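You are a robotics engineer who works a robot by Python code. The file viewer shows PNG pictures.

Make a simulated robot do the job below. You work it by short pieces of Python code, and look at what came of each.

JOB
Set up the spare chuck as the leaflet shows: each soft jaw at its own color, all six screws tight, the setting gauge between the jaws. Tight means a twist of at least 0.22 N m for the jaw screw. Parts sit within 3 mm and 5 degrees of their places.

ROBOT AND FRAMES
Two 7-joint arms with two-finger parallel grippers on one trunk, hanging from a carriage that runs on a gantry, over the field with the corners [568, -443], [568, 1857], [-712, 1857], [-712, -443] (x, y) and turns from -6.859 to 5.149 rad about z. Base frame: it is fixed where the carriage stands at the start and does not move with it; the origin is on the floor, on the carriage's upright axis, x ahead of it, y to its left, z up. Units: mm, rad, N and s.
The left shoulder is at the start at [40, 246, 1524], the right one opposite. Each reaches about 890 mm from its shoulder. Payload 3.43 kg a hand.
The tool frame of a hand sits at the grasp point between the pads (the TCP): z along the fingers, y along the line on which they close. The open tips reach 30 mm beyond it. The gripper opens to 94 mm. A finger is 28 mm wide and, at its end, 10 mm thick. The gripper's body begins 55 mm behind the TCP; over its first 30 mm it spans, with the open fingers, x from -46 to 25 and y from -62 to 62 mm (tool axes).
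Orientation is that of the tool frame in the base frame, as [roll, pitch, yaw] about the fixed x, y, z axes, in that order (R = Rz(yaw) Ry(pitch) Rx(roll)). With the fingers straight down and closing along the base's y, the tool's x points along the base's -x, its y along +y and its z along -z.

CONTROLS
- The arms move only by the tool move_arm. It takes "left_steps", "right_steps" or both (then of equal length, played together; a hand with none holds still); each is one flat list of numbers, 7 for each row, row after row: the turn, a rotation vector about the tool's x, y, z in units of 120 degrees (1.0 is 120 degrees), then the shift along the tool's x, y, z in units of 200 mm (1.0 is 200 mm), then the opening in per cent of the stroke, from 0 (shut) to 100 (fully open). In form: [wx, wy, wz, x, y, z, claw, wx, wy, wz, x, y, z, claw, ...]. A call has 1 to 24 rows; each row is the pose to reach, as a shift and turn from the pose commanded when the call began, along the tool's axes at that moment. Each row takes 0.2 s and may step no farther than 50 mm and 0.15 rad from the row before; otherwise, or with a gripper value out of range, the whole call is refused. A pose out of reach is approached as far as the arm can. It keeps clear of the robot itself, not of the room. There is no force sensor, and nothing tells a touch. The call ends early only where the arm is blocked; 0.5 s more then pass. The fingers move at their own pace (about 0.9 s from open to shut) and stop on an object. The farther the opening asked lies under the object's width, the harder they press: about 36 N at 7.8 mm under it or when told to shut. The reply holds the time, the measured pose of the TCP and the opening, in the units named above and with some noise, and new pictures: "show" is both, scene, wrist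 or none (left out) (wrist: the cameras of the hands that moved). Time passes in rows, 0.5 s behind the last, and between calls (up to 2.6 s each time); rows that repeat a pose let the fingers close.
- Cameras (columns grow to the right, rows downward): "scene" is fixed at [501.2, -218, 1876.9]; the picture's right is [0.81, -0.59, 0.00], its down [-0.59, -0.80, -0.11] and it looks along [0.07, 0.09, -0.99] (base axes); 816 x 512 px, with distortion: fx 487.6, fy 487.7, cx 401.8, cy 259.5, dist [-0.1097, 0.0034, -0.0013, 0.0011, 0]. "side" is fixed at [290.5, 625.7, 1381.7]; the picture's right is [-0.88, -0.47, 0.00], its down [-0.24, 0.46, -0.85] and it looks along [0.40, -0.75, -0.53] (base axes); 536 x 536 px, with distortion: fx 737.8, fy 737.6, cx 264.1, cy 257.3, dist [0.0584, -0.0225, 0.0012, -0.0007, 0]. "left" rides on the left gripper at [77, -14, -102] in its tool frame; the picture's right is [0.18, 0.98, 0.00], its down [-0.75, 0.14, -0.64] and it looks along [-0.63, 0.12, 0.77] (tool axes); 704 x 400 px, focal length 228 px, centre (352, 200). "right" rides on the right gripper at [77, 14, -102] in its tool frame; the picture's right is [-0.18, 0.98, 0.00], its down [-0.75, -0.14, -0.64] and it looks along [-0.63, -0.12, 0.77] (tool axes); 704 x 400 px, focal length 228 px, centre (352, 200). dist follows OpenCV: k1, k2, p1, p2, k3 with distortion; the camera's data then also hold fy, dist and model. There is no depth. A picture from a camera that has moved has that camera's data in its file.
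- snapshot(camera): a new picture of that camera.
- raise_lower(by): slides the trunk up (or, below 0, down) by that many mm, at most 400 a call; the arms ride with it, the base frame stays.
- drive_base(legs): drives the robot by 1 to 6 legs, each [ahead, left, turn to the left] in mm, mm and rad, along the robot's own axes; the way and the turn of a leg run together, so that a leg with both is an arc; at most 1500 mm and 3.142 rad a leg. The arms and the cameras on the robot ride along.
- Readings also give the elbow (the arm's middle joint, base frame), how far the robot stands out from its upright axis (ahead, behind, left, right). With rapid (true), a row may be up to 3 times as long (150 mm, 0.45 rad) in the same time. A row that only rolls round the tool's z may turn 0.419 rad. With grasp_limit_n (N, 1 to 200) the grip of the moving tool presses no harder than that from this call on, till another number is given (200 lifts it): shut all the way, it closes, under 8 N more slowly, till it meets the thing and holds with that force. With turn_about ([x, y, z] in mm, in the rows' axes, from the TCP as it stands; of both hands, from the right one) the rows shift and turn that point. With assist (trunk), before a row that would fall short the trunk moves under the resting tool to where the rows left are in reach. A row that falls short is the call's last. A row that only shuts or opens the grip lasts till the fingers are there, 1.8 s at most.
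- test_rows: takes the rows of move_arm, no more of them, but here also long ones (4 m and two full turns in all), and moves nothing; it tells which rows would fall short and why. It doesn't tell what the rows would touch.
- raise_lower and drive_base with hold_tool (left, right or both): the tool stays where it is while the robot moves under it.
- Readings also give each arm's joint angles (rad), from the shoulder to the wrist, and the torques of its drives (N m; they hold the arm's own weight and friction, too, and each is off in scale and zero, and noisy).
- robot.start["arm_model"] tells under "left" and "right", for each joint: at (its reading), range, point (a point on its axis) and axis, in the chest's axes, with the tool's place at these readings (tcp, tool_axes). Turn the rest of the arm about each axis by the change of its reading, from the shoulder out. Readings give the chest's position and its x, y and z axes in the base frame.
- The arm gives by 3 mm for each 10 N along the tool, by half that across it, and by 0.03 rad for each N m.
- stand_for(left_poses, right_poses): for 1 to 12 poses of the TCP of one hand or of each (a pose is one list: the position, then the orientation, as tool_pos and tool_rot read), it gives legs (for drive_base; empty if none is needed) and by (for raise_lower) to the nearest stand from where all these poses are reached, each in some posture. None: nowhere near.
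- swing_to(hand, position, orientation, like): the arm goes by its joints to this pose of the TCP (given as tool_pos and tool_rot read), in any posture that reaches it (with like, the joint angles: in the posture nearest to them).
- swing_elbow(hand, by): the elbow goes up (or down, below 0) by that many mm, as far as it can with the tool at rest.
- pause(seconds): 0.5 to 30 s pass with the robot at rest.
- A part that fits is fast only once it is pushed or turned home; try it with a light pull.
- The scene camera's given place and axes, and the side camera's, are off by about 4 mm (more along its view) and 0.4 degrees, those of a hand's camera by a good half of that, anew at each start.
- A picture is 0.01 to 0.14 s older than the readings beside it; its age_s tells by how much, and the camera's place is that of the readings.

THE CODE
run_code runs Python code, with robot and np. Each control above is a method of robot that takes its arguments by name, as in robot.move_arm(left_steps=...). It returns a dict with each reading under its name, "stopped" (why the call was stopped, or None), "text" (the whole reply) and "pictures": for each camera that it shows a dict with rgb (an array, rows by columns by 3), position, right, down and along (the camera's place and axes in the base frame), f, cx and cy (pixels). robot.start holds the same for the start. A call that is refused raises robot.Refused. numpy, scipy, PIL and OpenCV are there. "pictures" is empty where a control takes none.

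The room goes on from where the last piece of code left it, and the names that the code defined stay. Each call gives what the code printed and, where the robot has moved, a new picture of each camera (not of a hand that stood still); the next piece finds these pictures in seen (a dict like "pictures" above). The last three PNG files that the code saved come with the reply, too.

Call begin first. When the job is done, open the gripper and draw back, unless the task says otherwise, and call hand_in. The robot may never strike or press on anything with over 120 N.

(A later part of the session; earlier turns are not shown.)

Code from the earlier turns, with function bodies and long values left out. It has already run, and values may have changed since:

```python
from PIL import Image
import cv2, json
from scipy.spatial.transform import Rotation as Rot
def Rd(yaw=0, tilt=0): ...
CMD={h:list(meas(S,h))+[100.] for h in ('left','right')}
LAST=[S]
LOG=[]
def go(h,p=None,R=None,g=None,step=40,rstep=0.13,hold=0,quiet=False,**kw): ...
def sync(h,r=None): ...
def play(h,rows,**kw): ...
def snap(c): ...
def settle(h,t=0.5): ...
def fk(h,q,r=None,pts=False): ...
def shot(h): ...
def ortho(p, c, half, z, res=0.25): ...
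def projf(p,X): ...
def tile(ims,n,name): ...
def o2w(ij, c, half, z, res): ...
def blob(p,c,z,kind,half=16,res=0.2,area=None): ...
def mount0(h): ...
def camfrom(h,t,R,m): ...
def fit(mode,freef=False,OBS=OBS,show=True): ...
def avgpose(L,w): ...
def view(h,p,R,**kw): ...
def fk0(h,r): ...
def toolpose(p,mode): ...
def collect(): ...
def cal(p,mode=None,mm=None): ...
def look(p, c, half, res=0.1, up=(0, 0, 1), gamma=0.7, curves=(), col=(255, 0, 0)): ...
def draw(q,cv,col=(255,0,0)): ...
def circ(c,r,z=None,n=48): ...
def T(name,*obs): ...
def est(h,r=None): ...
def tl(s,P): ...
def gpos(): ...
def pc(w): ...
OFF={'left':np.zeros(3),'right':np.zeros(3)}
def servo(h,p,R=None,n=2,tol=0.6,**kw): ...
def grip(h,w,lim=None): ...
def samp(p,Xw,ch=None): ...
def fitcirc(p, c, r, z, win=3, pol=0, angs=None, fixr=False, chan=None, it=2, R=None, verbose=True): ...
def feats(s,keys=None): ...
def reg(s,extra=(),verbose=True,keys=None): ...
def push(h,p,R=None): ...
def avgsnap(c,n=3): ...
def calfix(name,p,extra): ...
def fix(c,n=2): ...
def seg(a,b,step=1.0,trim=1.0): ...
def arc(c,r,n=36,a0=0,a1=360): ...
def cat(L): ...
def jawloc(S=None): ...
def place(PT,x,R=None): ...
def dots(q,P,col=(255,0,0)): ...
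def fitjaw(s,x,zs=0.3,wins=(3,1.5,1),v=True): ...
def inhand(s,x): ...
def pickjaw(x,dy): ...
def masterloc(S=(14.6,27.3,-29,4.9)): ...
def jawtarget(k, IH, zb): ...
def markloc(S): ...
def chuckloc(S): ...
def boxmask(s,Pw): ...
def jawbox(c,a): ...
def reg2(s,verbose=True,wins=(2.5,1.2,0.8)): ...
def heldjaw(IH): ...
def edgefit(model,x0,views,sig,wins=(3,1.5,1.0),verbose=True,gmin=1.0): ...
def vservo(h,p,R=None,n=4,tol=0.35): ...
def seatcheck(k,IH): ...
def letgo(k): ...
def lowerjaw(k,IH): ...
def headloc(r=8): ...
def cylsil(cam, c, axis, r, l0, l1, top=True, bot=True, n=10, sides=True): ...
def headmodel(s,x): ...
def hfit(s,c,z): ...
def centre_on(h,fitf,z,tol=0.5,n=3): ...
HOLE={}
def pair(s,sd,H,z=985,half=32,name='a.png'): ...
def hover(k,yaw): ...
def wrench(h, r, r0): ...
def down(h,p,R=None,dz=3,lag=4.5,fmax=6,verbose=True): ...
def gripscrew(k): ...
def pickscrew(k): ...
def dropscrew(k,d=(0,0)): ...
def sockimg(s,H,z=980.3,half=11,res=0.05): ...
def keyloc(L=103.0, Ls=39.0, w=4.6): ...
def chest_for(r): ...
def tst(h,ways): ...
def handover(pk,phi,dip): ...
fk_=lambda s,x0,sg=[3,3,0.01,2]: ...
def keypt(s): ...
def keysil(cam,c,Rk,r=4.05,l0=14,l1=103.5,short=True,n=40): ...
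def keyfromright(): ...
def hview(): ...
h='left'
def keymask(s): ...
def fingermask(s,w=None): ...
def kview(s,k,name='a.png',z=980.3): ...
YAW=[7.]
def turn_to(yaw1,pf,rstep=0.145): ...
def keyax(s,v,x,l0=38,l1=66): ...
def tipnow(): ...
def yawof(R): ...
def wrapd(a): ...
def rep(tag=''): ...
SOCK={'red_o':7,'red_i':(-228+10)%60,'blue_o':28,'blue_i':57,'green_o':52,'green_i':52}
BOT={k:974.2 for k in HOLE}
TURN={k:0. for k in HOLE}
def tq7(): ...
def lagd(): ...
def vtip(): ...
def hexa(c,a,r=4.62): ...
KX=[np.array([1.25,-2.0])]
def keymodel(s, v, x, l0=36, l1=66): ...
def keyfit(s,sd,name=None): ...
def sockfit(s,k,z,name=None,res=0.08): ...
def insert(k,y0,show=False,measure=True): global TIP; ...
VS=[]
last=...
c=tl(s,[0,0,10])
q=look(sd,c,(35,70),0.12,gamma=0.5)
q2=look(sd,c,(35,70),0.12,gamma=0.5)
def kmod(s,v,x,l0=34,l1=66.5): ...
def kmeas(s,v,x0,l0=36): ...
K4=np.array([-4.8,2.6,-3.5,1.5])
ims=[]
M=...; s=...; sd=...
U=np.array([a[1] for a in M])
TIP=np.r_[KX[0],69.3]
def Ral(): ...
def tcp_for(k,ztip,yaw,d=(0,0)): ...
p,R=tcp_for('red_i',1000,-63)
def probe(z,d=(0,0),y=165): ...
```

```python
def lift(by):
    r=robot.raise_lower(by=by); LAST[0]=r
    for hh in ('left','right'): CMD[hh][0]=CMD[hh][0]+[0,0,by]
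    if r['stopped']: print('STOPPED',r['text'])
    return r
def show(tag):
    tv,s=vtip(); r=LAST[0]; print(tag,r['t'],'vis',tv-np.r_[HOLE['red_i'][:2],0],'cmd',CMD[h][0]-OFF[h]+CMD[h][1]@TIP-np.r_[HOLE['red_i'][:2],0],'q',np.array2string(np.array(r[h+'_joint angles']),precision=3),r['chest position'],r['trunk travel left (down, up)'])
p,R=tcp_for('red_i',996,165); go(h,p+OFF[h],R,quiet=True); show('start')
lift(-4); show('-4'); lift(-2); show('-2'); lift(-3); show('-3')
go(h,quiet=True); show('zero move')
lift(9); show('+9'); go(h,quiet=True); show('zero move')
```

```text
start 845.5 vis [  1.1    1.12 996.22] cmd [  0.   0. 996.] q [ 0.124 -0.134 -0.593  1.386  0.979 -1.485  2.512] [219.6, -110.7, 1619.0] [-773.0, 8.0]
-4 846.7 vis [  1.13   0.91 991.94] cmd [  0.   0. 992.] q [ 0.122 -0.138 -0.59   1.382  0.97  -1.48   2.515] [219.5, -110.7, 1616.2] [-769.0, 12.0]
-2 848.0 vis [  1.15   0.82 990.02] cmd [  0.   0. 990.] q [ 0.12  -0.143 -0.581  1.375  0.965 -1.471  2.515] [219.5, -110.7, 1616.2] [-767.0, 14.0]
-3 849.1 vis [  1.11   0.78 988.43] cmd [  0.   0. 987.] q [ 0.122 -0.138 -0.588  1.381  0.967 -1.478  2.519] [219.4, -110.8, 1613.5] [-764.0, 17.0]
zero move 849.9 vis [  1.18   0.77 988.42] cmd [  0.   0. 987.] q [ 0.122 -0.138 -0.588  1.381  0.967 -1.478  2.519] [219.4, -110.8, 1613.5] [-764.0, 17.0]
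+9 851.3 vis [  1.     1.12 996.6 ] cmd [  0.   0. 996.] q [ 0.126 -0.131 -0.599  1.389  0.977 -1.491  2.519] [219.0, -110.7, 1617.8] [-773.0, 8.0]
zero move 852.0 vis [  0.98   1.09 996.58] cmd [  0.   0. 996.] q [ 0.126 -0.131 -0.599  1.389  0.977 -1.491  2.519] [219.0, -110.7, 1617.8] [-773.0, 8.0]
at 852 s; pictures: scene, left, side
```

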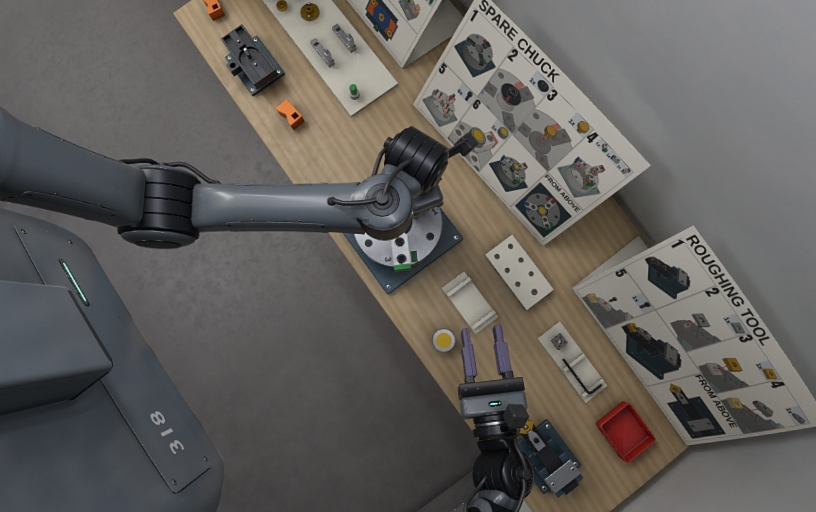

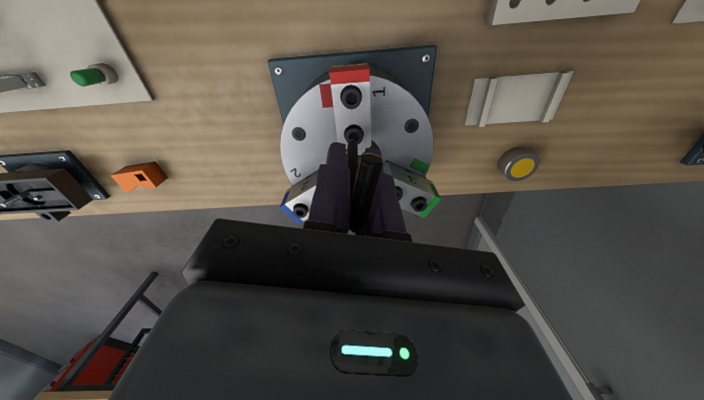

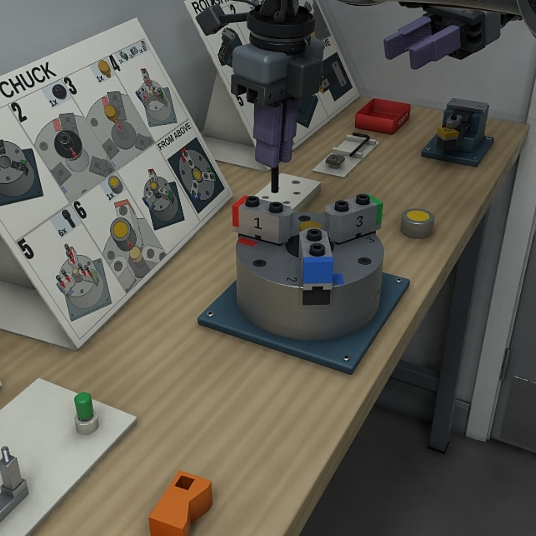

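```python
def k4(xy): return np.r_[xy,np.degrees((xy[0]-0.1)/90),np.degrees(xy[1]/90)]
def kside(s,v,l0=38):
    xy=KX[0]; c=tl(s,[xy[0],xy[1],69.3]); u=np.cross(s['R'][:,2],c-v['position']); u=s['R'].T@(u/np.linalg.norm(u)); u=u[:2]
    best=None
    for d0 in (0,-1.3,1.3,-2.6,2.6):
        x=edgefit(lambda x:kmod(s,v,np.r_[k4(xy+u*x[0]),x[1]],l0),[d0,4.0],[v],[3,0.2],wins=(1.5,1.0,0.8),verbose=False)
        sc=edgefit.inl-20*max(0,abs(x[1]-3.95)-0.45)
        if best is None or sc>best[0]+2: best=(sc,x)
        if best[0]>=56: break
    return best[0],u,u@xy+best[1][0],best[1][1]
def keyupd(s,sd,px=0.35,verbose=True):
    global TIP
    s2={k:v for k,v in s.items() if k!='mask'}
    a=kside(s,sd); b=kside(s,s2,42)
    A=[];B=[]
    for (n,u,mm,rr),bias in ((a,0.2),(b,-0.45)):
        wt=1 if n>=36 else 0.5 if n>=24 else 0.03
        A.append(u*wt); B.append((mm-bias)*wt)
    A+=[np.array([px,0]),np.array([0,.12])]; B+=[px*KX[0][0],.12*KX[0][1]]
    KX[0]=np.linalg.lstsq(np.array(A),np.array(B),rcond=None)[0]; TIP=np.r_[KX[0],69.3]
    if verbose: print('  key',KX[0],'side %d %s %.2f r%.1f'%(a[0],np.round(a[1],2),a[2],a[3]),'left %d %.2f r%.1f'%(b[0],b[2],b[3]))
def goto(k,z,y=None,d=(0,0)):
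    y=YAW[0] if y is None else y
    p,R=tcp_for(k,z,y,d); r=go(h,p+OFF[h],R,quiet=True); YAW[0]=y; return r
PECK=[]
def insert(k,y0,show=False,n=10,tol=0.3,dys=(0,0,0,-7,7,0,-14,14,-21,21,30)):
    hd=BOT[k]+6.1
    turn_to(y0,lambda y:tcp_for(k,max(hd+13,990),y))
    s=reg2(cal(shot(h)),verbose=False); keyupd(s,fix('side',2),0.2)
    for att in range(n):
        y=y0+dys[att]
        for i in range(7):
            goto(k,hd+5,y); goto(k,hd+1.5)
            tv,s=vtip(); e=tv-np.r_[HOLE[k][:2],hd+1.5]; assert np.abs(e).max()<4,e
            good=np.hypot(*e[:2])<tol+0.03*i
            OFF[h]=OFF[h]-e*[0,0,0.3]
            if good: break
            OFF[h]=OFF[h]-e*[0.7,0.7,0]
        r0=LAST[0]
        if show: kview(s,k,z=hd)
        r=goto(k,hd-2.2); F=wrench(h,r,r0); tv,s=vtip(); dz=tv[2]-hd
        print('  peck yaw',y,'its',i+1,'hover',e,'landed',tv-np.r_[HOLE[k][:2],hd],'F',F[:3]); PECK.append((k,y,e,tv-np.r_[HOLE[k][:2],hd],F))
        if dz<-1.3:
            r=goto(k,hd-4.5); tv,s=vtip(); F=wrench(h,r,r0); print('  deeper',tv-np.r_[HOLE[k][:2],hd],F[:3])
            if tv[2]-hd<-2.9:
                r=goto(k,hd-6.8); tv,s=vtip(); F=wrench(h,r,r0); print('  bottom',tv-np.r_[HOLE[k][:2],hd],F[:3])
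                if tv[2]-hd<-4.5: return True
        goto(k,hd+9); s=reg2(cal(shot(h)),verbose=False); keyupd(s,fix('side',2))
    return False
SOCK['red_i']=16
turn_to(196-60,lambda y:tcp_for('red_i',996,y))
ok=insert('red_i',136,True,n=3); print(ok)
```

```text
key [-3.78  0.94] side 60 [-0.35  0.94] 2.37 r4.1 left 60 -0.71 r3.8
  peck yaw 136 its 1 hover [0.19 0.23 0.96] landed [ 0.87  0.94 -0.95] F [ 1.76 -0.41  1.89]
  key [-3.59  0.8 ] side 60 [-0.34  0.94] 2.12 r4.1 left 59 -0.63 r3.7
  peck yaw 136 its 4 hover [ 0.22 -0.04  0.17] landed [ 0.36 -0.3  -1.15] F [-0.45  1.47  3.02]
  key [-4.25  1.07] side 60 [-0.34  0.94] 2.80 r4.2 left 60 -0.59 r3.7
  peck yaw 136 its 2 hover [-0.31 -0.08  0.59] landed [-0.04 -0.33 -1.41] F [1.13 0.68 0.7 ]
  deeper [ 0.03 -0.23 -4.61] [-0.56  1.06  1.3 ]
  bottom [-0.18 -0.03 -6.82] [ 0.03  1.35 -0.99]
True
at 873 s; pictures: scene, left, side, a.png
```

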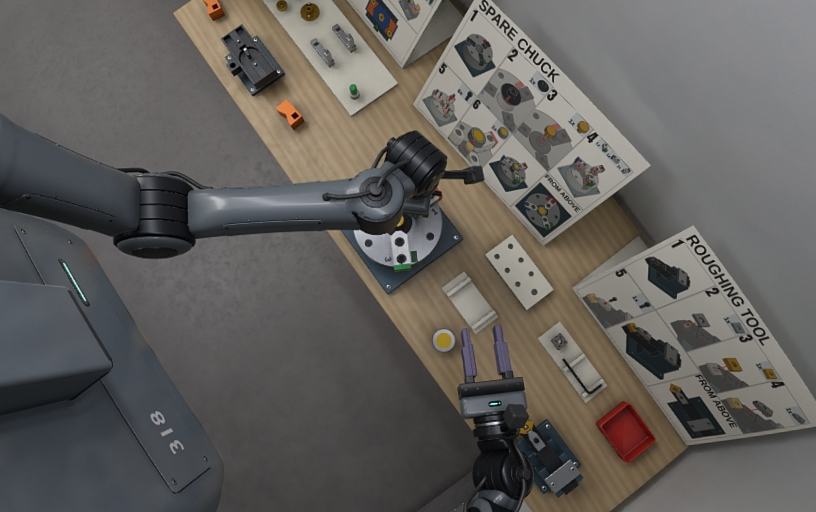

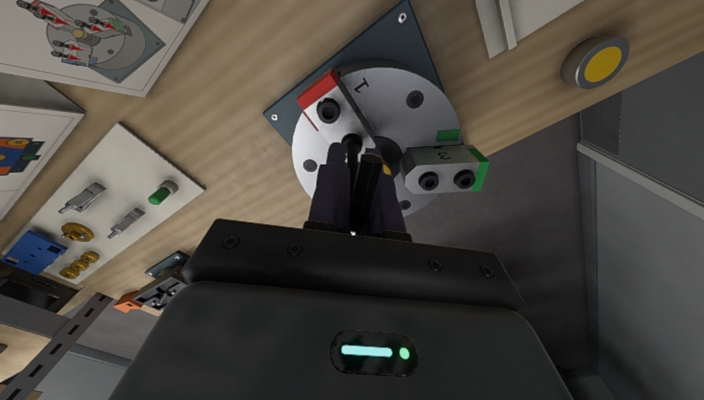

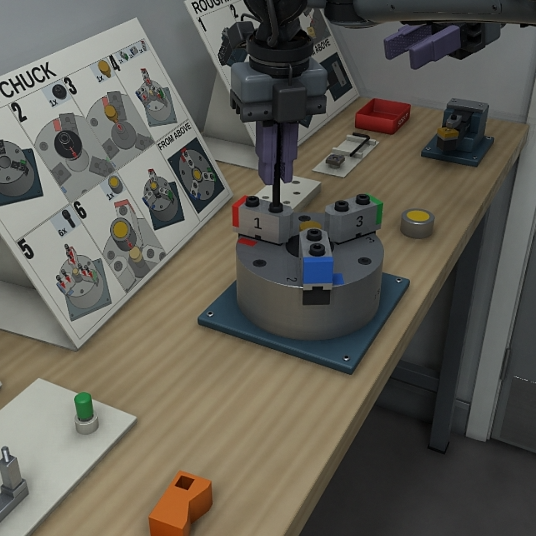

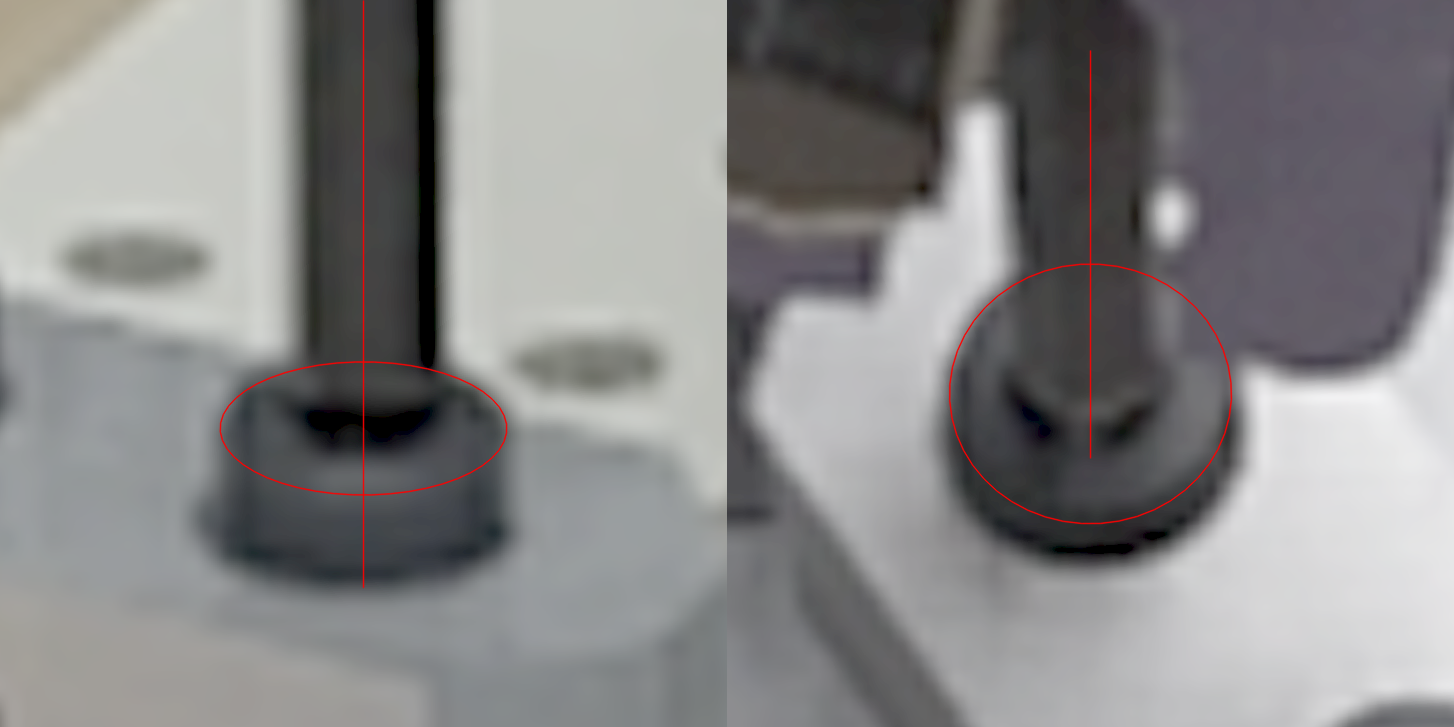

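```python
k='red_i'; r0=LAST[0]
for z in (972,971,970):
    r=goto(k,z); tv,s=vtip(); F=wrench(h,r,r0); print(z,tv,F[:3])
    if tv[2]-z>1.0: break
BOT[k]=tv[2]; z0=BOT[k]-0.5; y0=YAW[0]; PITCH=1.5
for y in list(np.arange(y0-30,-190,-30))+[-193]:
    turn_to(y,lambda y:tcp_for(k,z0+(y-y0)/360*PITCH,y)); rep()
    if abs(tq7())>0.2 or lagd()>1.0: break
tv,s=vtip(); print('vis tip',tv); r0=LAST[0]
z=z0+(YAW[0]-y0)/360*PITCH
for i in range(4):
    if tv[2]-z>1.0: break
    z-=1; r=goto(k,z); tv,s=vtip(); F=wrench(h,r,r0); print(z,tv,F[:3])
kview(s,'red_i','b.png')
```

```text
972 [638.35 -63.36 972.82] [-2.24  0.71  5.35]
971 [638.99 -63.7  972.71] [-2.08 -0.05  6.87]
 yaw 106.0 lag -0.16 -0.20 tip [639.05 -63.04 974.43] tq [10.25 -4.1  -0.75  7.98 -0.3  -0.09 -0.03] q7 1.868 w 11.3
 yaw 76.0 lag -0.17 -0.16 tip [638.66 -64.05 973.13] tq [11.27 -3.57 -0.66  8.23 -0.3  -0.04 -0.09] q7 1.56 w 11.3
 yaw 46.0 lag 0.04 -0.01 tip [638.61 -63.75 973.7 ] tq [10.67 -3.62 -0.23  7.85 -0.27 -0.19 -0.1 ] q7 1.248 w 11.3
 yaw 16.0 lag -0.25 -0.21 tip [639.   -63.01 972.81] tq [10.34 -2.5  -0.19  8.35 -0.28 -0.28 -0.06] q7 1.011 w 11.3
 yaw -14.0 lag 0.17 0.10 tip [638.51 -62.48 972.52] tq [12.15 -3.34  0.21  9.38 -0.28 -0.06 -0.07] q7 0.714 w 11.3
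 yaw -44.0 lag -0.02 -0.09 tip [638.29 -62.84 971.78] tq [13.2  -3.09  0.86  7.44 -0.09 -0.26 -0.07] q7 0.482 w 11.3
 yaw -74.0 lag -0.20 -0.12 tip [637.75 -63.13 971.9 ] tq [13.83 -2.3   1.02  9.15 -0.11 -0.37  0.03] q7 0.216 w 11.3
 yaw -104.0 lag -0.17 -0.14 tip [639.58 -62.62 972.05] tq [14.8  -2.41  2.4   7.16 -0.1  -0.22 -0.06] q7 -0.058 w 11.3
 yaw -134.0 lag 0.03 -0.11 tip [638.96 -62.31 971.92] tq [14.28 -0.89  2.93  7.02 -0.18 -0.33 -0.05] q7 -0.386 w 11.3
 yaw -164.0 lag -0.14 -0.24 tip [638.2  -62.65 971.3 ] tq [14.5  -0.91  3.74  6.68 -0.02 -0.01 -0.08] q7 -0.775 w 11.3
 yaw -193.0 lag 0.10 0.11 tip [638.12 -63.09 971.69] tq [15.64  0.19  4.83  5.67 -0.11 -0.13 -0.12] q7 -1.183 w 11.3
vis tip [638.54 -63.23 970.98]
969.8368810973127 [638.58 -63.2  970.96] [-0.18 -0.06 -0.23]
at 889 s; pictures: scene, left, side, b.png
```

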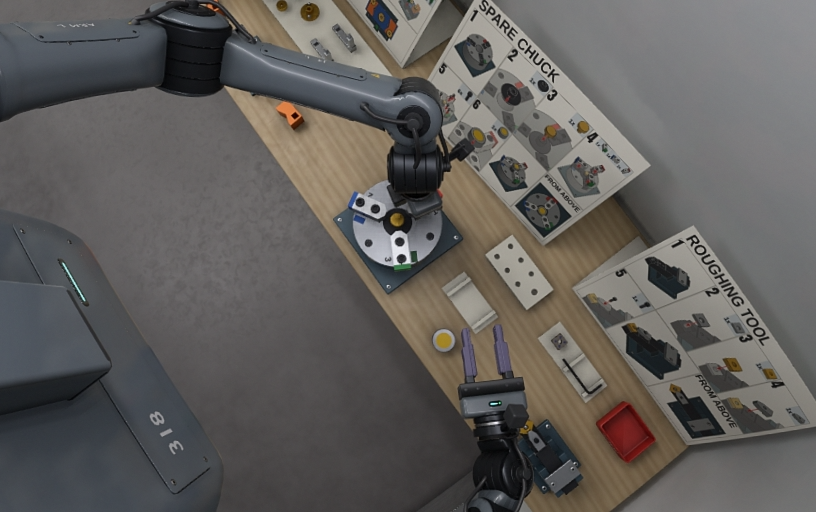

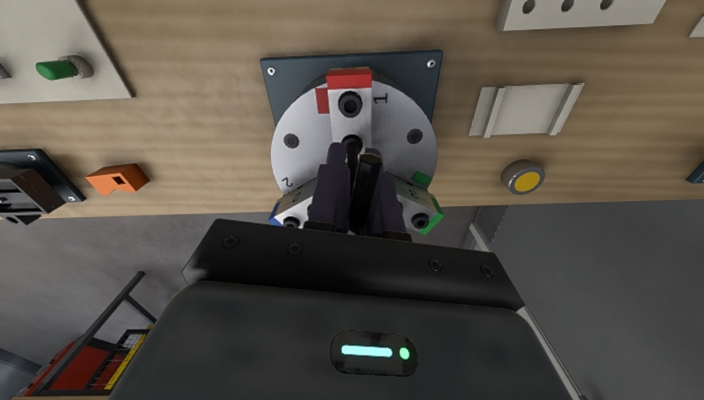

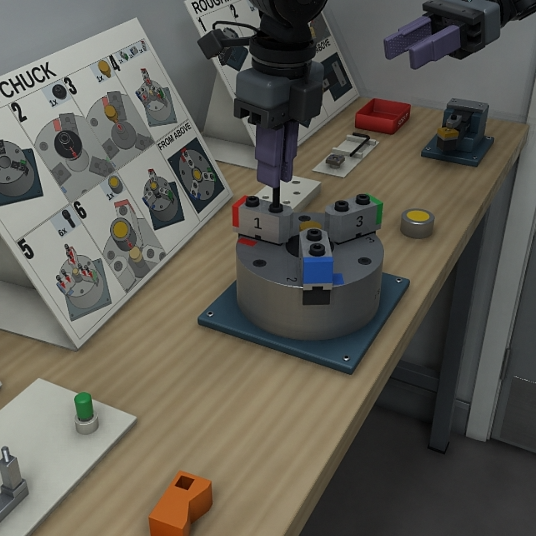

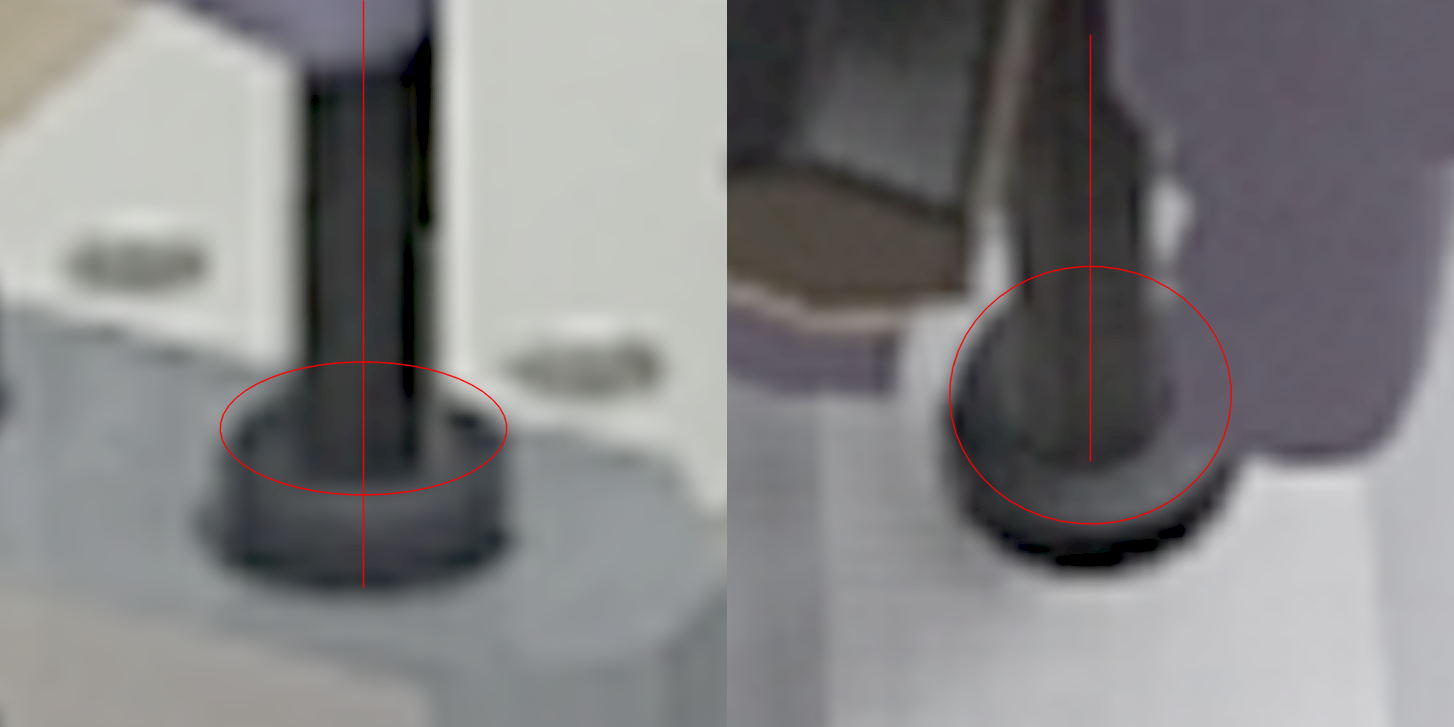

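```python
TURN['red_i']=70+329-5; BOT['red_i']=971.2
def withdraw(k):
    turn_to(YAW[0]+4,lambda y:tcp_for(k,BOT[k]+0.5,y)); SOCK[k]=(YAW[0]+1)%60
    p,R=tcp_for(k,max(BOT[k]+17,988),YAW[0]); go(h,p+OFF[h],R,quiet=True,step=4)
def rewind(k,y1,check=True):
    z=max(BOT[k]+19,992)
    if check and YAW[0]<-160:
        turn_to(-153,lambda y:tcp_for(k,z,y)); s=reg2(cal(shot(h)),verbose=False); keyupd(s,fix('side',2),0.1)
    turn_to(y1,lambda y:tcp_for(k,z,y))
TQ=[]
def stroke(k,y1=-193,chunk=15,press=0.0,thr=0.19,verbose=False):
    y0=YAW[0]; b0=BOT[k]; n=int(np.ceil((y0-y1)/chunk-1e-6)); L=[]; seated=False
    for i in range(1,n+1):
        y=y0+(y1-y0)*i/n
        turn_to(y,lambda y:tcp_for(k,b0-press+(y-y0)/360*1.5,y))
        t7=tq7(); L.append(t7); TQ.append((k,TURN[k]+y0-y,t7,lagd(),LAST[0][h+'_gripper_width']))
        if verbose: rep()
        if -t7>thr or lagd()>0.9:
            settle(h); t2=tq7(); rep('  torque?')
            if -(t7+t2)/2>thr or lagd()>0.9: seated=True; break
    d=y0-YAW[0]-5; TURN[k]+=d; BOT[k]=b0-d/360*1.5
    print(k,'turned',round(TURN[k]),'BOT %.2f'%BOT[k],'tq7',np.array(L),'w',LAST[0][h+'_gripper_width'])
    return seated
def ystart(k,top=178): return top-(top-SOCK[k])%60
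withdraw(k); rewind(k,ystart(k)); ok=insert(k,ystart(k),n=5); print(ok)
if ok:
    seated=stroke(k); tv,s=vtip(); print(tv,seated); kview(s,k)
```

```text
key [-4.53  1.23] side 60 [-1.   -0.02] 4.70 r4.2 left 57 -0.85 r3.8
  key [-4.17  1.3 ] side 60 [-0.83  0.55] 4.38 r3.7 left 58 -0.98 r3.8
  peck yaw 172.0 its 6 hover [0.31 0.07 0.15] landed [ 0.48 -0.09 -1.86] F [-0.57  0.8   0.44]
  deeper [ 0.17 -0.61 -5.36] [0.33 0.12 0.46]
  bottom [ 0.43 -0.69 -6.27] [-3.14  0.49  4.99]
True
red_i turned 754 BOT 969.70 tq7 [-0.07 -0.08 -0.01 -0.06 -0.11 -0.07  0.01 -0.08 -0.04 -0.07 -0.08 -0.04 -0.03 -0.06 -0.02 -0.08 -0.04 -0.09 -0.08 -0.08 -0.09 -0.09 -0.06 -0.06 -0.06] w 11.3
[638.78 -63.34 969.36] False
at 934 s; pictures: scene, side, a.png
```

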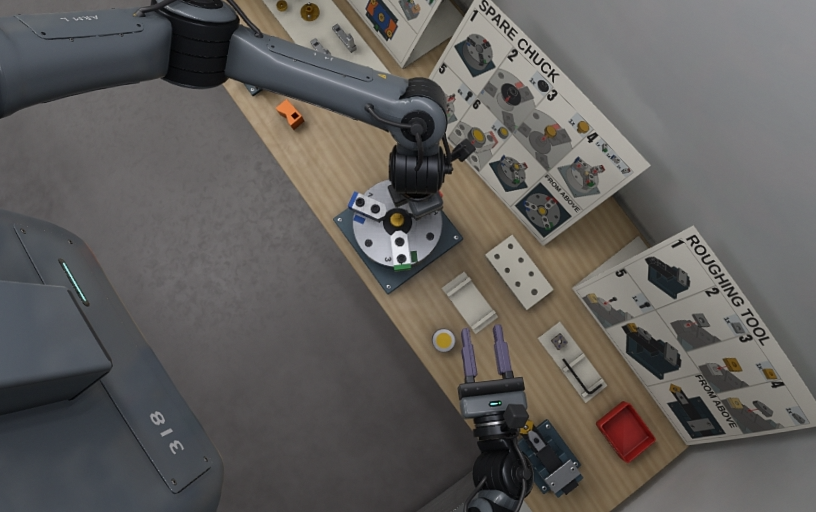

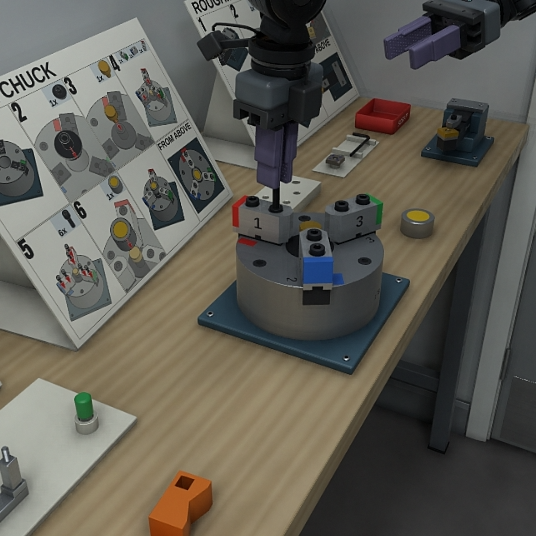

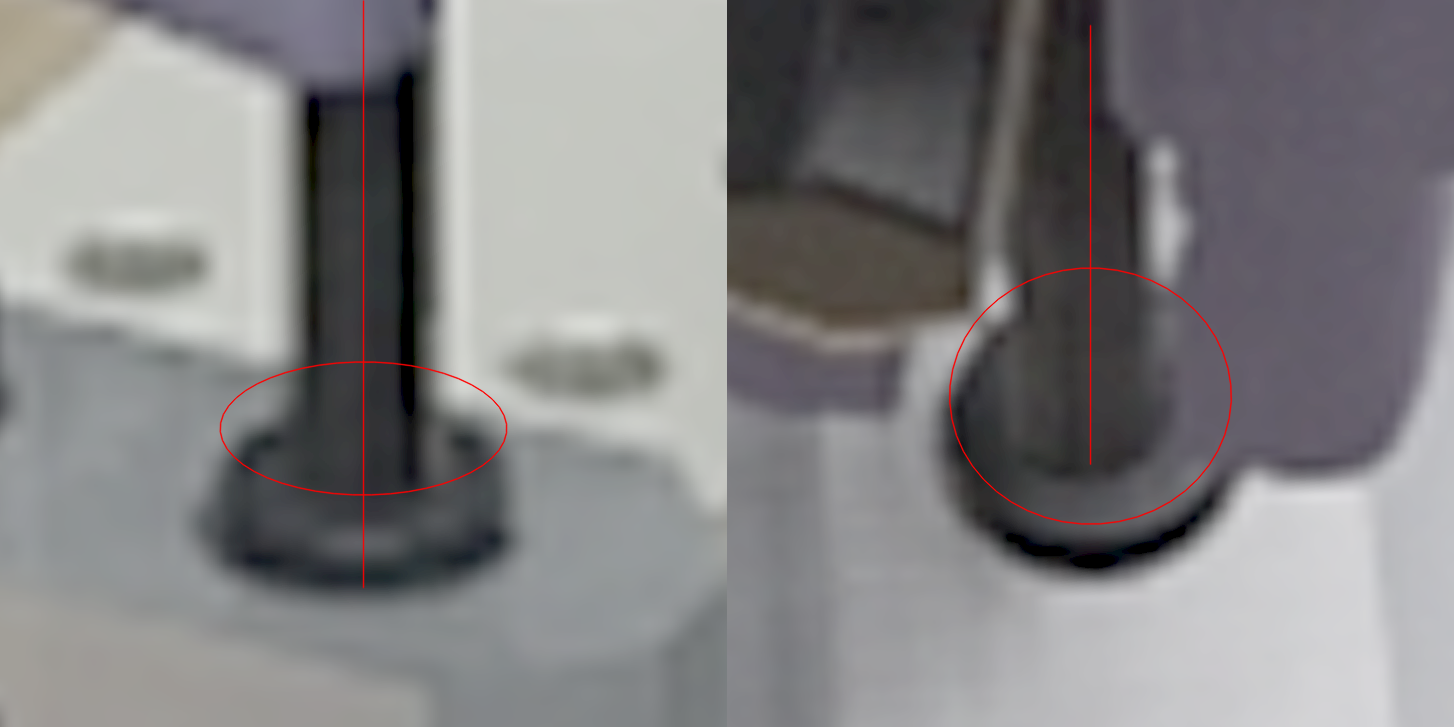

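```python
for it in range(3):
    withdraw(k); rewind(k,ystart(k)); ok=insert(k,ystart(k),n=5); print(ok)
    if not ok: break
    seated=stroke(k,chunk=12); tv,s=vtip(); print(tv,seated)
    if seated: break
kview(s,k)
```

```text
key [-3.92  1.68] side 60 [-1.   -0.03] 4.07 r4.2 left 60 -1.39 r3.8
  key [-3.66  1.76] side 60 [-0.83  0.55] 4.21 r3.9 left 60 -1.50 r3.8
  peck yaw 172.0 its 5 hover [-0.03 -0.2  -0.61] landed [-0.64  0.42 -2.13] F [0.02 0.97 1.49]
  deeper [-0.59  0.36 -4.26] [0.21 1.21 0.8 ]
  bottom [-0.49  0.36 -6.22] [ 0.86  1.37 -0.66]
True
red_i turned 1114 BOT 968.20 tq7 [-0.08 -0.06 -0.01 -0.09 -0.07 -0.07 -0.1  -0.01 -0.01 -0.04 -0.03 -0.07 -0.05 -0.04 -0.09 -0.03 -0.04 -0.07 -0.11 -0.1  -0.06 -0.1  -0.07  0.   -0.08 -0.04
 -0.07 -0.01 -0.06 -0.09 -0.05] w 11.3
[638.1  -62.41 969.21] False
  key [-3.24  2.45] side 60 [-1.   -0.03] 3.38 r4.3 left 52 -2.25 r3.8
  key [-3.07  2.42] side 60 [-0.84  0.55] 4.09 r3.9 left 53 -2.22 r3.8
  peck yaw 172.0 its 6 hover [ 0.37  0.02 -0.07] landed [ 0.41  0.13 -2.43] F [-0.1  -0.26  0.28]
  deeper [ 0.37  0.04 -4.57] [ 0.07 -0.51 -0.1 ]
  bottom [ 0.59 -0.05 -6.13] [-0.72  0.33  3.42]
True
  torque? yaw -145.9 lag 0.30 0.34 tip [638.36 -63.38 968.23] tq [17.56 -2.18  4.79  7.88 -0.47 -0.2  -0.1 ] q7 -0.471 w 11.3
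  torque? yaw -157.7 lag 0.57 0.42 tip [638.78 -63.11 968.25] tq [17.56 -2.57  4.79  7.93 -0.48 -0.33 -0.16] q7 -0.63 w 11.3
  torque? yaw -169.5 lag 0.30 0.40 tip [638.47 -63.48 968.96] tq [17.92 -2.03  5.33  7.36 -0.44 -0.34 -0.22] q7 -0.799 w 11.4
red_i turned 1450 BOT 966.80 tq7 [-0.11 -0.06 -0.03  0.01 -0.06 -0.03 -0.12 -0.05  0.07 -0.02 -0.05 -0.02 -0.02 -0.02 -0.05 -0.06 -0.04 -0.08 -0.1  -0.03 -0.1  -0.02 -0.06 -0.08 -0.06 -0.16
 -0.2  -0.22 -0.3 ] w 11.4
[638.12 -63.85 968.02] True
at 1032 s; pictures: scene, left, side, a.png
```

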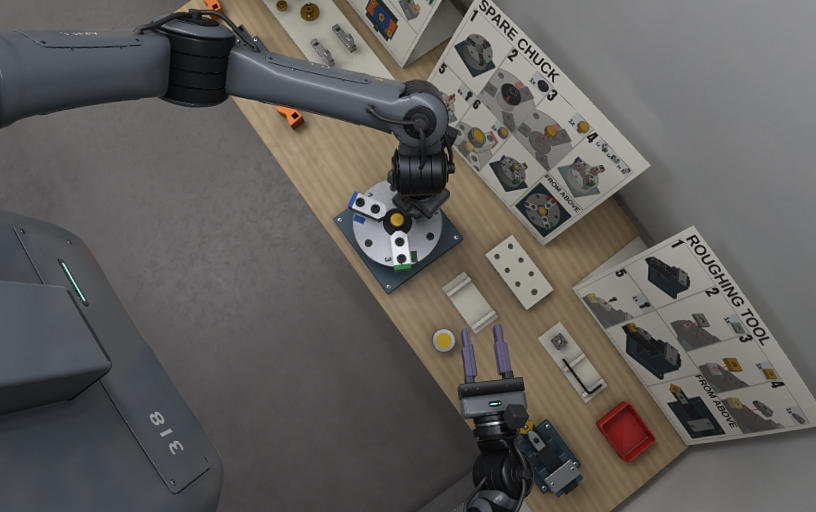

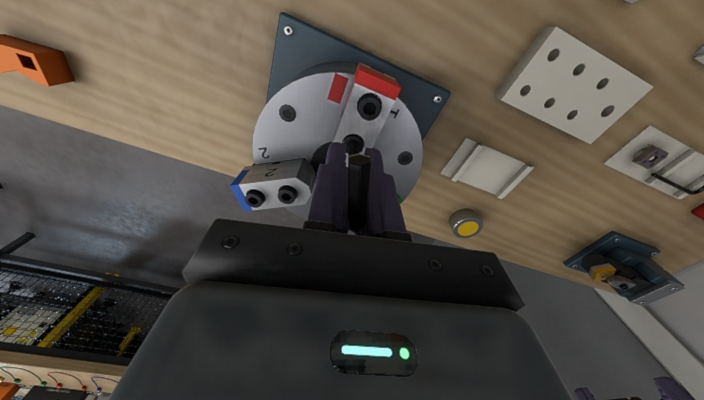

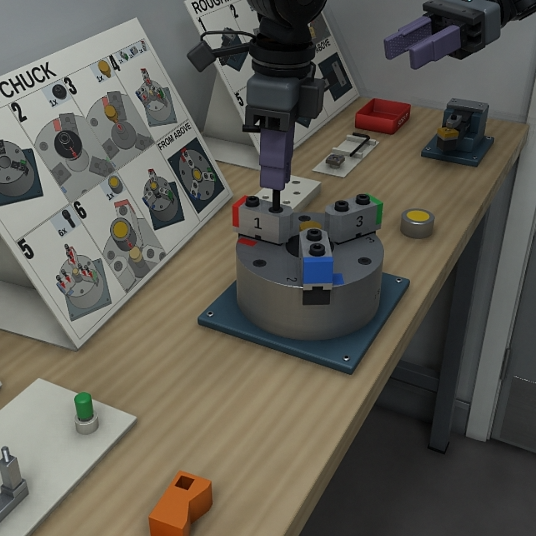

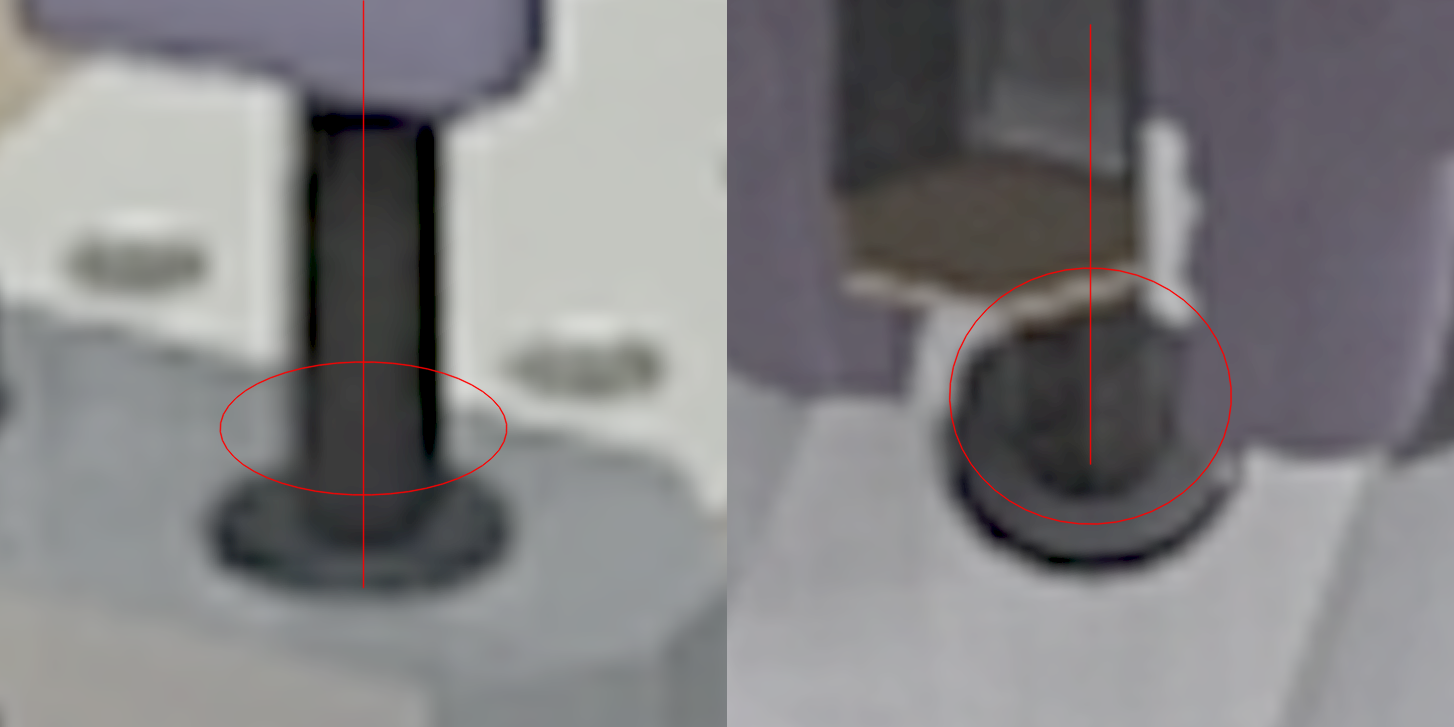

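```python
def tqavg(n=3):
    a=[];b=[]
    for i in range(n): settle(h); a.append(tq7()); b.append(lagd())
    return np.mean(a),np.mean(b)
ims=[]
def crop():
    p=snap(h); return cv2.resize((255*(p['rgb'][120:240,310:410]/255.)**0.5).astype(np.uint8),None,fx=3,fy=3,interpolation=cv2.INTER_CUBIC)
print(YAW[0],tqavg()); ims.append(crop())
for i in range(7):
    turn_to(YAW[0]-5,lambda y:tcp_for(k,BOT[k]+0.8,y)); t0=tq7(); a,b=tqavg(2)
    print(YAW[0],t0,round(a,3),'lag',round(b,2),'w',LAST[0][h+'_gripper_width'],tipnow()); ims.append(crop())
    if -a>0.40: break
tile(ims,4,'a.png')
```

```text
-169.4516129032258 (np.float64(-0.18666666666666668), np.float64(0.3478394361999051))
-174.4516129032258 -0.29 -0.27 lag 0.56 w 11.4 [638.43 -63.06 968.99]
-179.4516129032258 -0.27 -0.275 lag 0.6 w 11.4 [638.32 -63.58 968.84]
-184.4516129032258 -0.33 -0.295 lag 0.79 w 11.9 [638.59 -64.03 968.55]
-189.4516129032258 -0.37 -0.365 lag 0.48 w 11.9 [638.09 -64.44 968.4 ]
-194.4516129032258 -0.41 -0.37 lag 0.81 w 12.0 [638.74 -64.29 968.78]
-199.4516129032258 -0.48 -0.37 lag 0.56 w 12.0 [638.78 -63.58 968.59]
-204.4516129032258 -0.53 -0.35 lag 0.5 w 11.7 [638.83 -64.31 968.9 ]
at 1044 s; pictures: scene, left, side, a.png
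```

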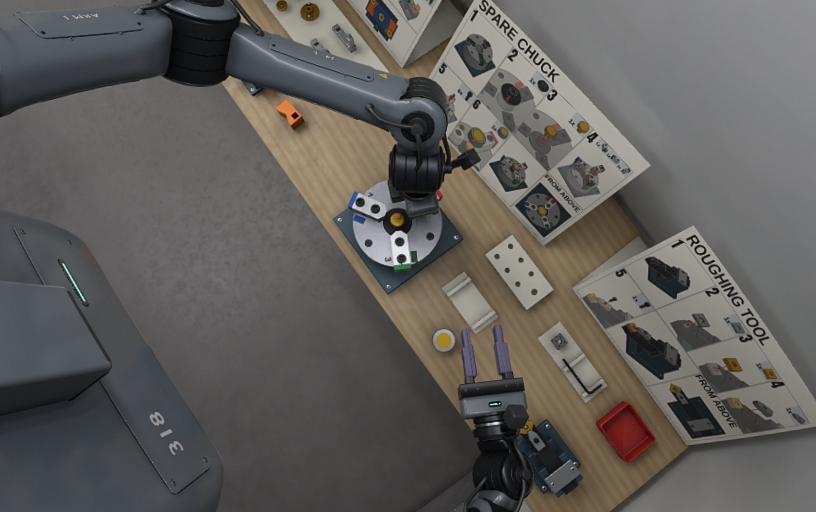

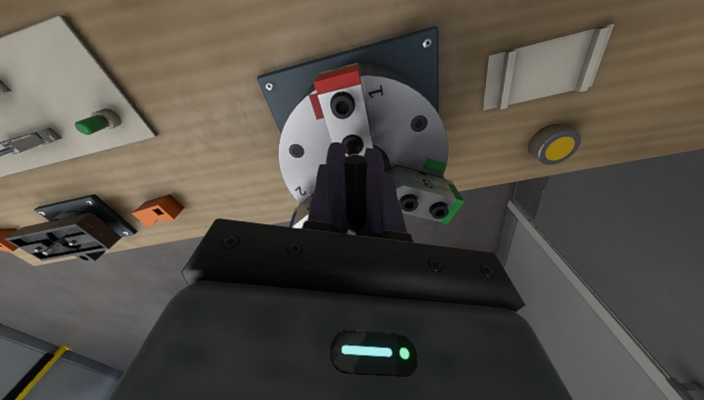

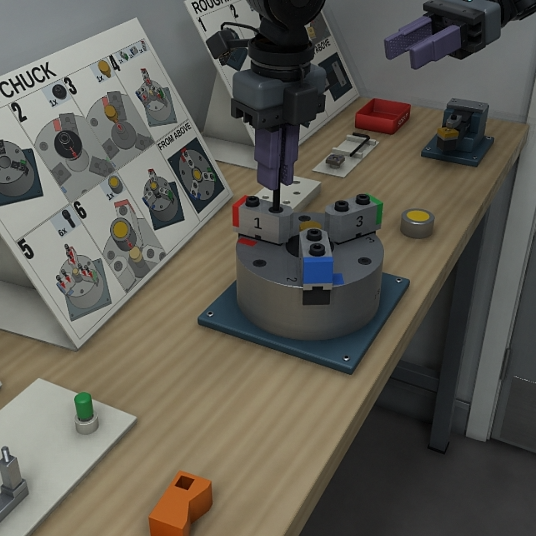

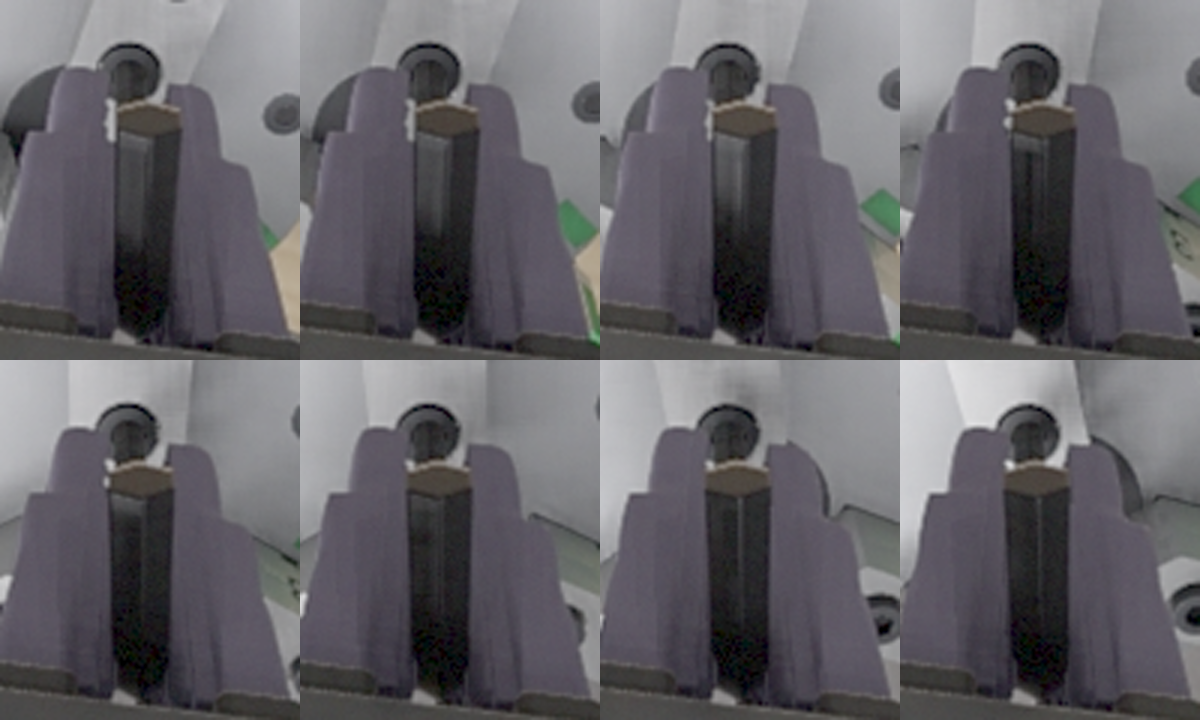

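```python
DONE={'red_i':(0.37,0.53)}
def release(k):
    for i in range(6):
        turn_to(YAW[0]+3,lambda y:tcp_for(k,BOT[k]+1.2,y)); t=tq7(); print('  back',YAW[0],t,round(lagd(),2),LAST[0][h+'_gripper_width'])
        if t>-0.07: break
    r0=LAST[0]
    r=goto(k,BOT[k]+4); F=wrench(h,r,r0); print('  out',tipnow(),F[:3])
    r=goto(k,BOT[k]+8); F=wrench(h,r,r0); print('  out',tipnow(),F[:3])
    goto(k,994)
def twist(s,name=None):
    s2={k:v for k,v in s.items() if k!='mask'}
    def mod(x):
        a=np.array([np.cos(np.radians(x[0])),np.sin(np.radians(x[0])),-(KX[0][0]-0.1)/90]); c=tl(s,[0.5,x[1],-35.3])
        return cylsil(s['position'],c,s['R']@(a/np.linalg.norm(a)),x[2],12,35,top=False,bot=False,n=24)
    best=None
    for p0 in (2,-2,-6,-10,-14):
        x=edgefit(mod,[p0,0,3.8],[s2],[5,.3,.15],wins=(1.2,0.8),verbose=False,gmin=0.5)
        if best is None or edgefit.inl>best[0]: best=(edgefit.inl,x)
    if name:
        q=dots(look(s,tl(s,[28,0,-35]),22,0.08,gamma=0.5),mod(best[1])[0]); Image.fromarray(q['rgb']).save(name)
    return best
release(k)
turn_to(-153,lambda y:tcp_for(k,994,y)); s=reg2(cal(shot(h)),verbose=False); keyupd(s,fix('side',2),0.1); keyupd(s,fix('side',2),0.1)
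print(twist(s,'a.png'), twist(VS[3]), twist(VS[7]))
```

```text
back -201.4516129032258 -0.1 0.03 11.7
  back -198.4516129032258 -0.02 -0.14 11.6
  out [638.15 -63.22 972.68] [-0.68  1.48 -0.98]
  out [638.69 -63.92 977.05] [0.36 0.89 1.1 ]
  key [-2.57  1.82] side 60 [-1.   -0.02] 2.73 r4.3 left 50 -1.72 r3.8
  key [-2.58  1.82] side 60 [-1.   -0.02] 2.74 r4.3 left 52 -1.74 r3.7
(43, array([-7.27,  1.88,  4.03])) (38, array([-0.46,  0.89,  4.01])) (35, array([-0.84,  0.74,  4.19]))
at 1049 s; pictures: scene, left, side, a.png
```

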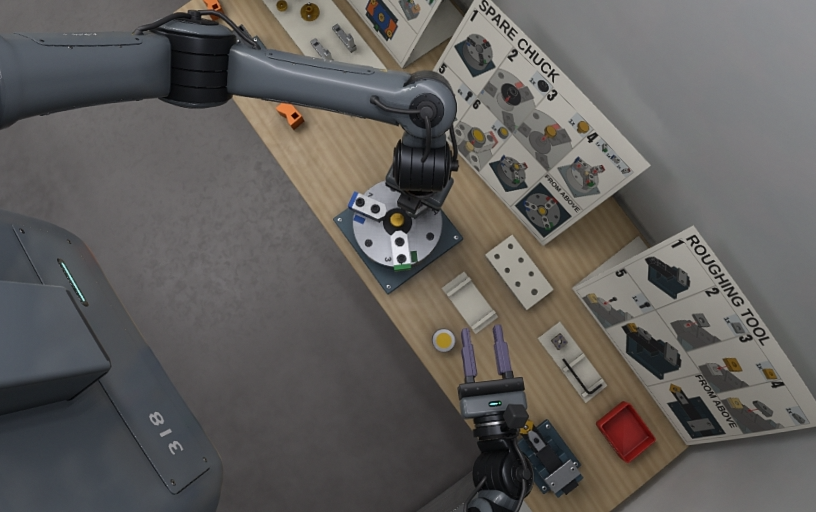

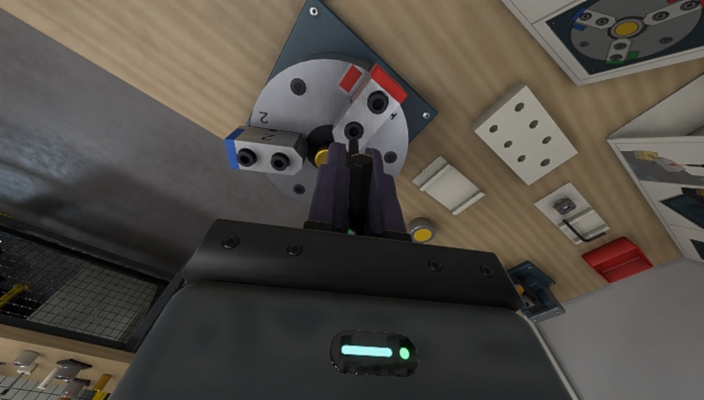

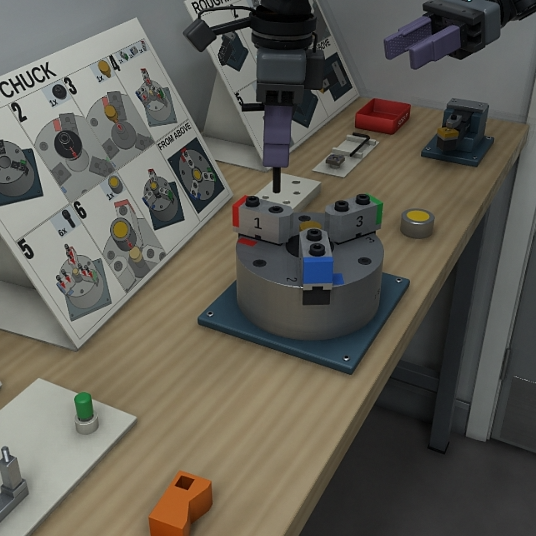

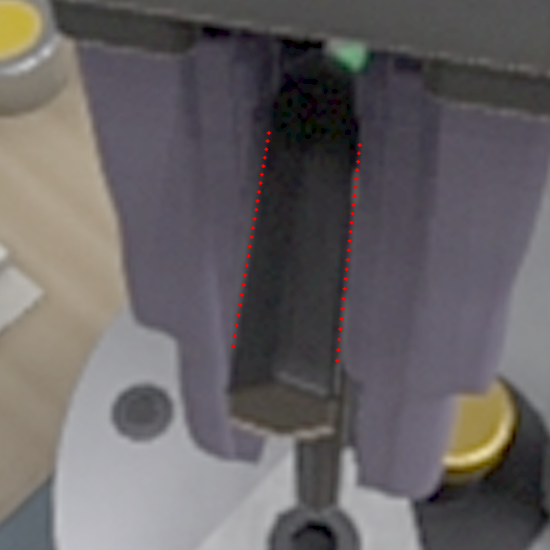

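```python
ims=[]
for kk in ['red_o','blue_i','blue_o','green_i','green_o']:
    Z=0; O=[]; out=[]
    for v in VS:
        H=np.r_[HOLE[kk][:2],980.3]; uv=projf(v,circ(H,8)).round().astype(int)
        fm=fingermask(dict(v))['mask']
        if uv[:,1].min()<3 or uv[:,1].max()>396 or fm[uv[:,1],uv[:,0]].any(): continue
        a,st_,B,im=sockfit(v,kk,980.3)
        if B[0]<8: continue
        Z+=st_*np.exp(6j*np.radians(a)); out.append((round(a),round(st_,2))); O.append(ortho(v,H,11,980.3,0.08).astype(float))
    print(kk,SOCK[kk],'->',np.degrees(np.angle(Z))/6%60,abs(Z),out)
    ims.append(np.clip((np.mean(O,0)-5)*4,0,255).astype(np.uint8))
tile(ims,5,'a.png')
print(CMD['right'])
print(tst(h,[tcp_for('red_o',992,y) for y in np.arange(-153,179,27.5)])[:400])
```

```text
red_o 7 -> 59.80312147547325 0.4851462008293044 [(43, np.float64(0.01)), (2, np.float64(0.29)), (30, np.float64(0.1)), (59, np.float64(0.31))]
blue_i 57 -> 53.272762425376484 0.8338407173617218 [(29, np.float64(0.0)), (29, np.float64(0.0)), (55, np.float64(0.08)), (57, np.float64(0.29)), (14, np.float64(0.4)), (46, np.float64(0.62)), (52, np.float64(0.27))]
blue_o 28 -> 30.42982736467195 0.20844630064420427 [(29, np.float64(0.0)), (29, np.float64(0.0)), (29, np.float64(0.0)), (30, np.float64(0.19)), (35, np.float64(0.02))]
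green_i 52 -> 4.720615116012104 0.828443084989879 [(0, np.float64(0.07)), (18, np.float64(0.07)), (6, np.float64(0.32)), (2, np.float64(0.43)), (14, np.float64(0.03))]
green_o 52 -> 52.98394166046422 0.586552901889089 [(48, np.float64(0.26)), (57, np.float64(0.4)), (33, np.float64(0.02))]
[array([ 570., -330., 1110.]), array([[ 0.13,  0.87,  0.48],
       [ 0.22, -0.5 ,  0.84],
       [ 0.97, -0.  , -0.26]]), 42.5531914893617]
every row is in reach
at 1049 s; pictures: scene, side, a.png
```

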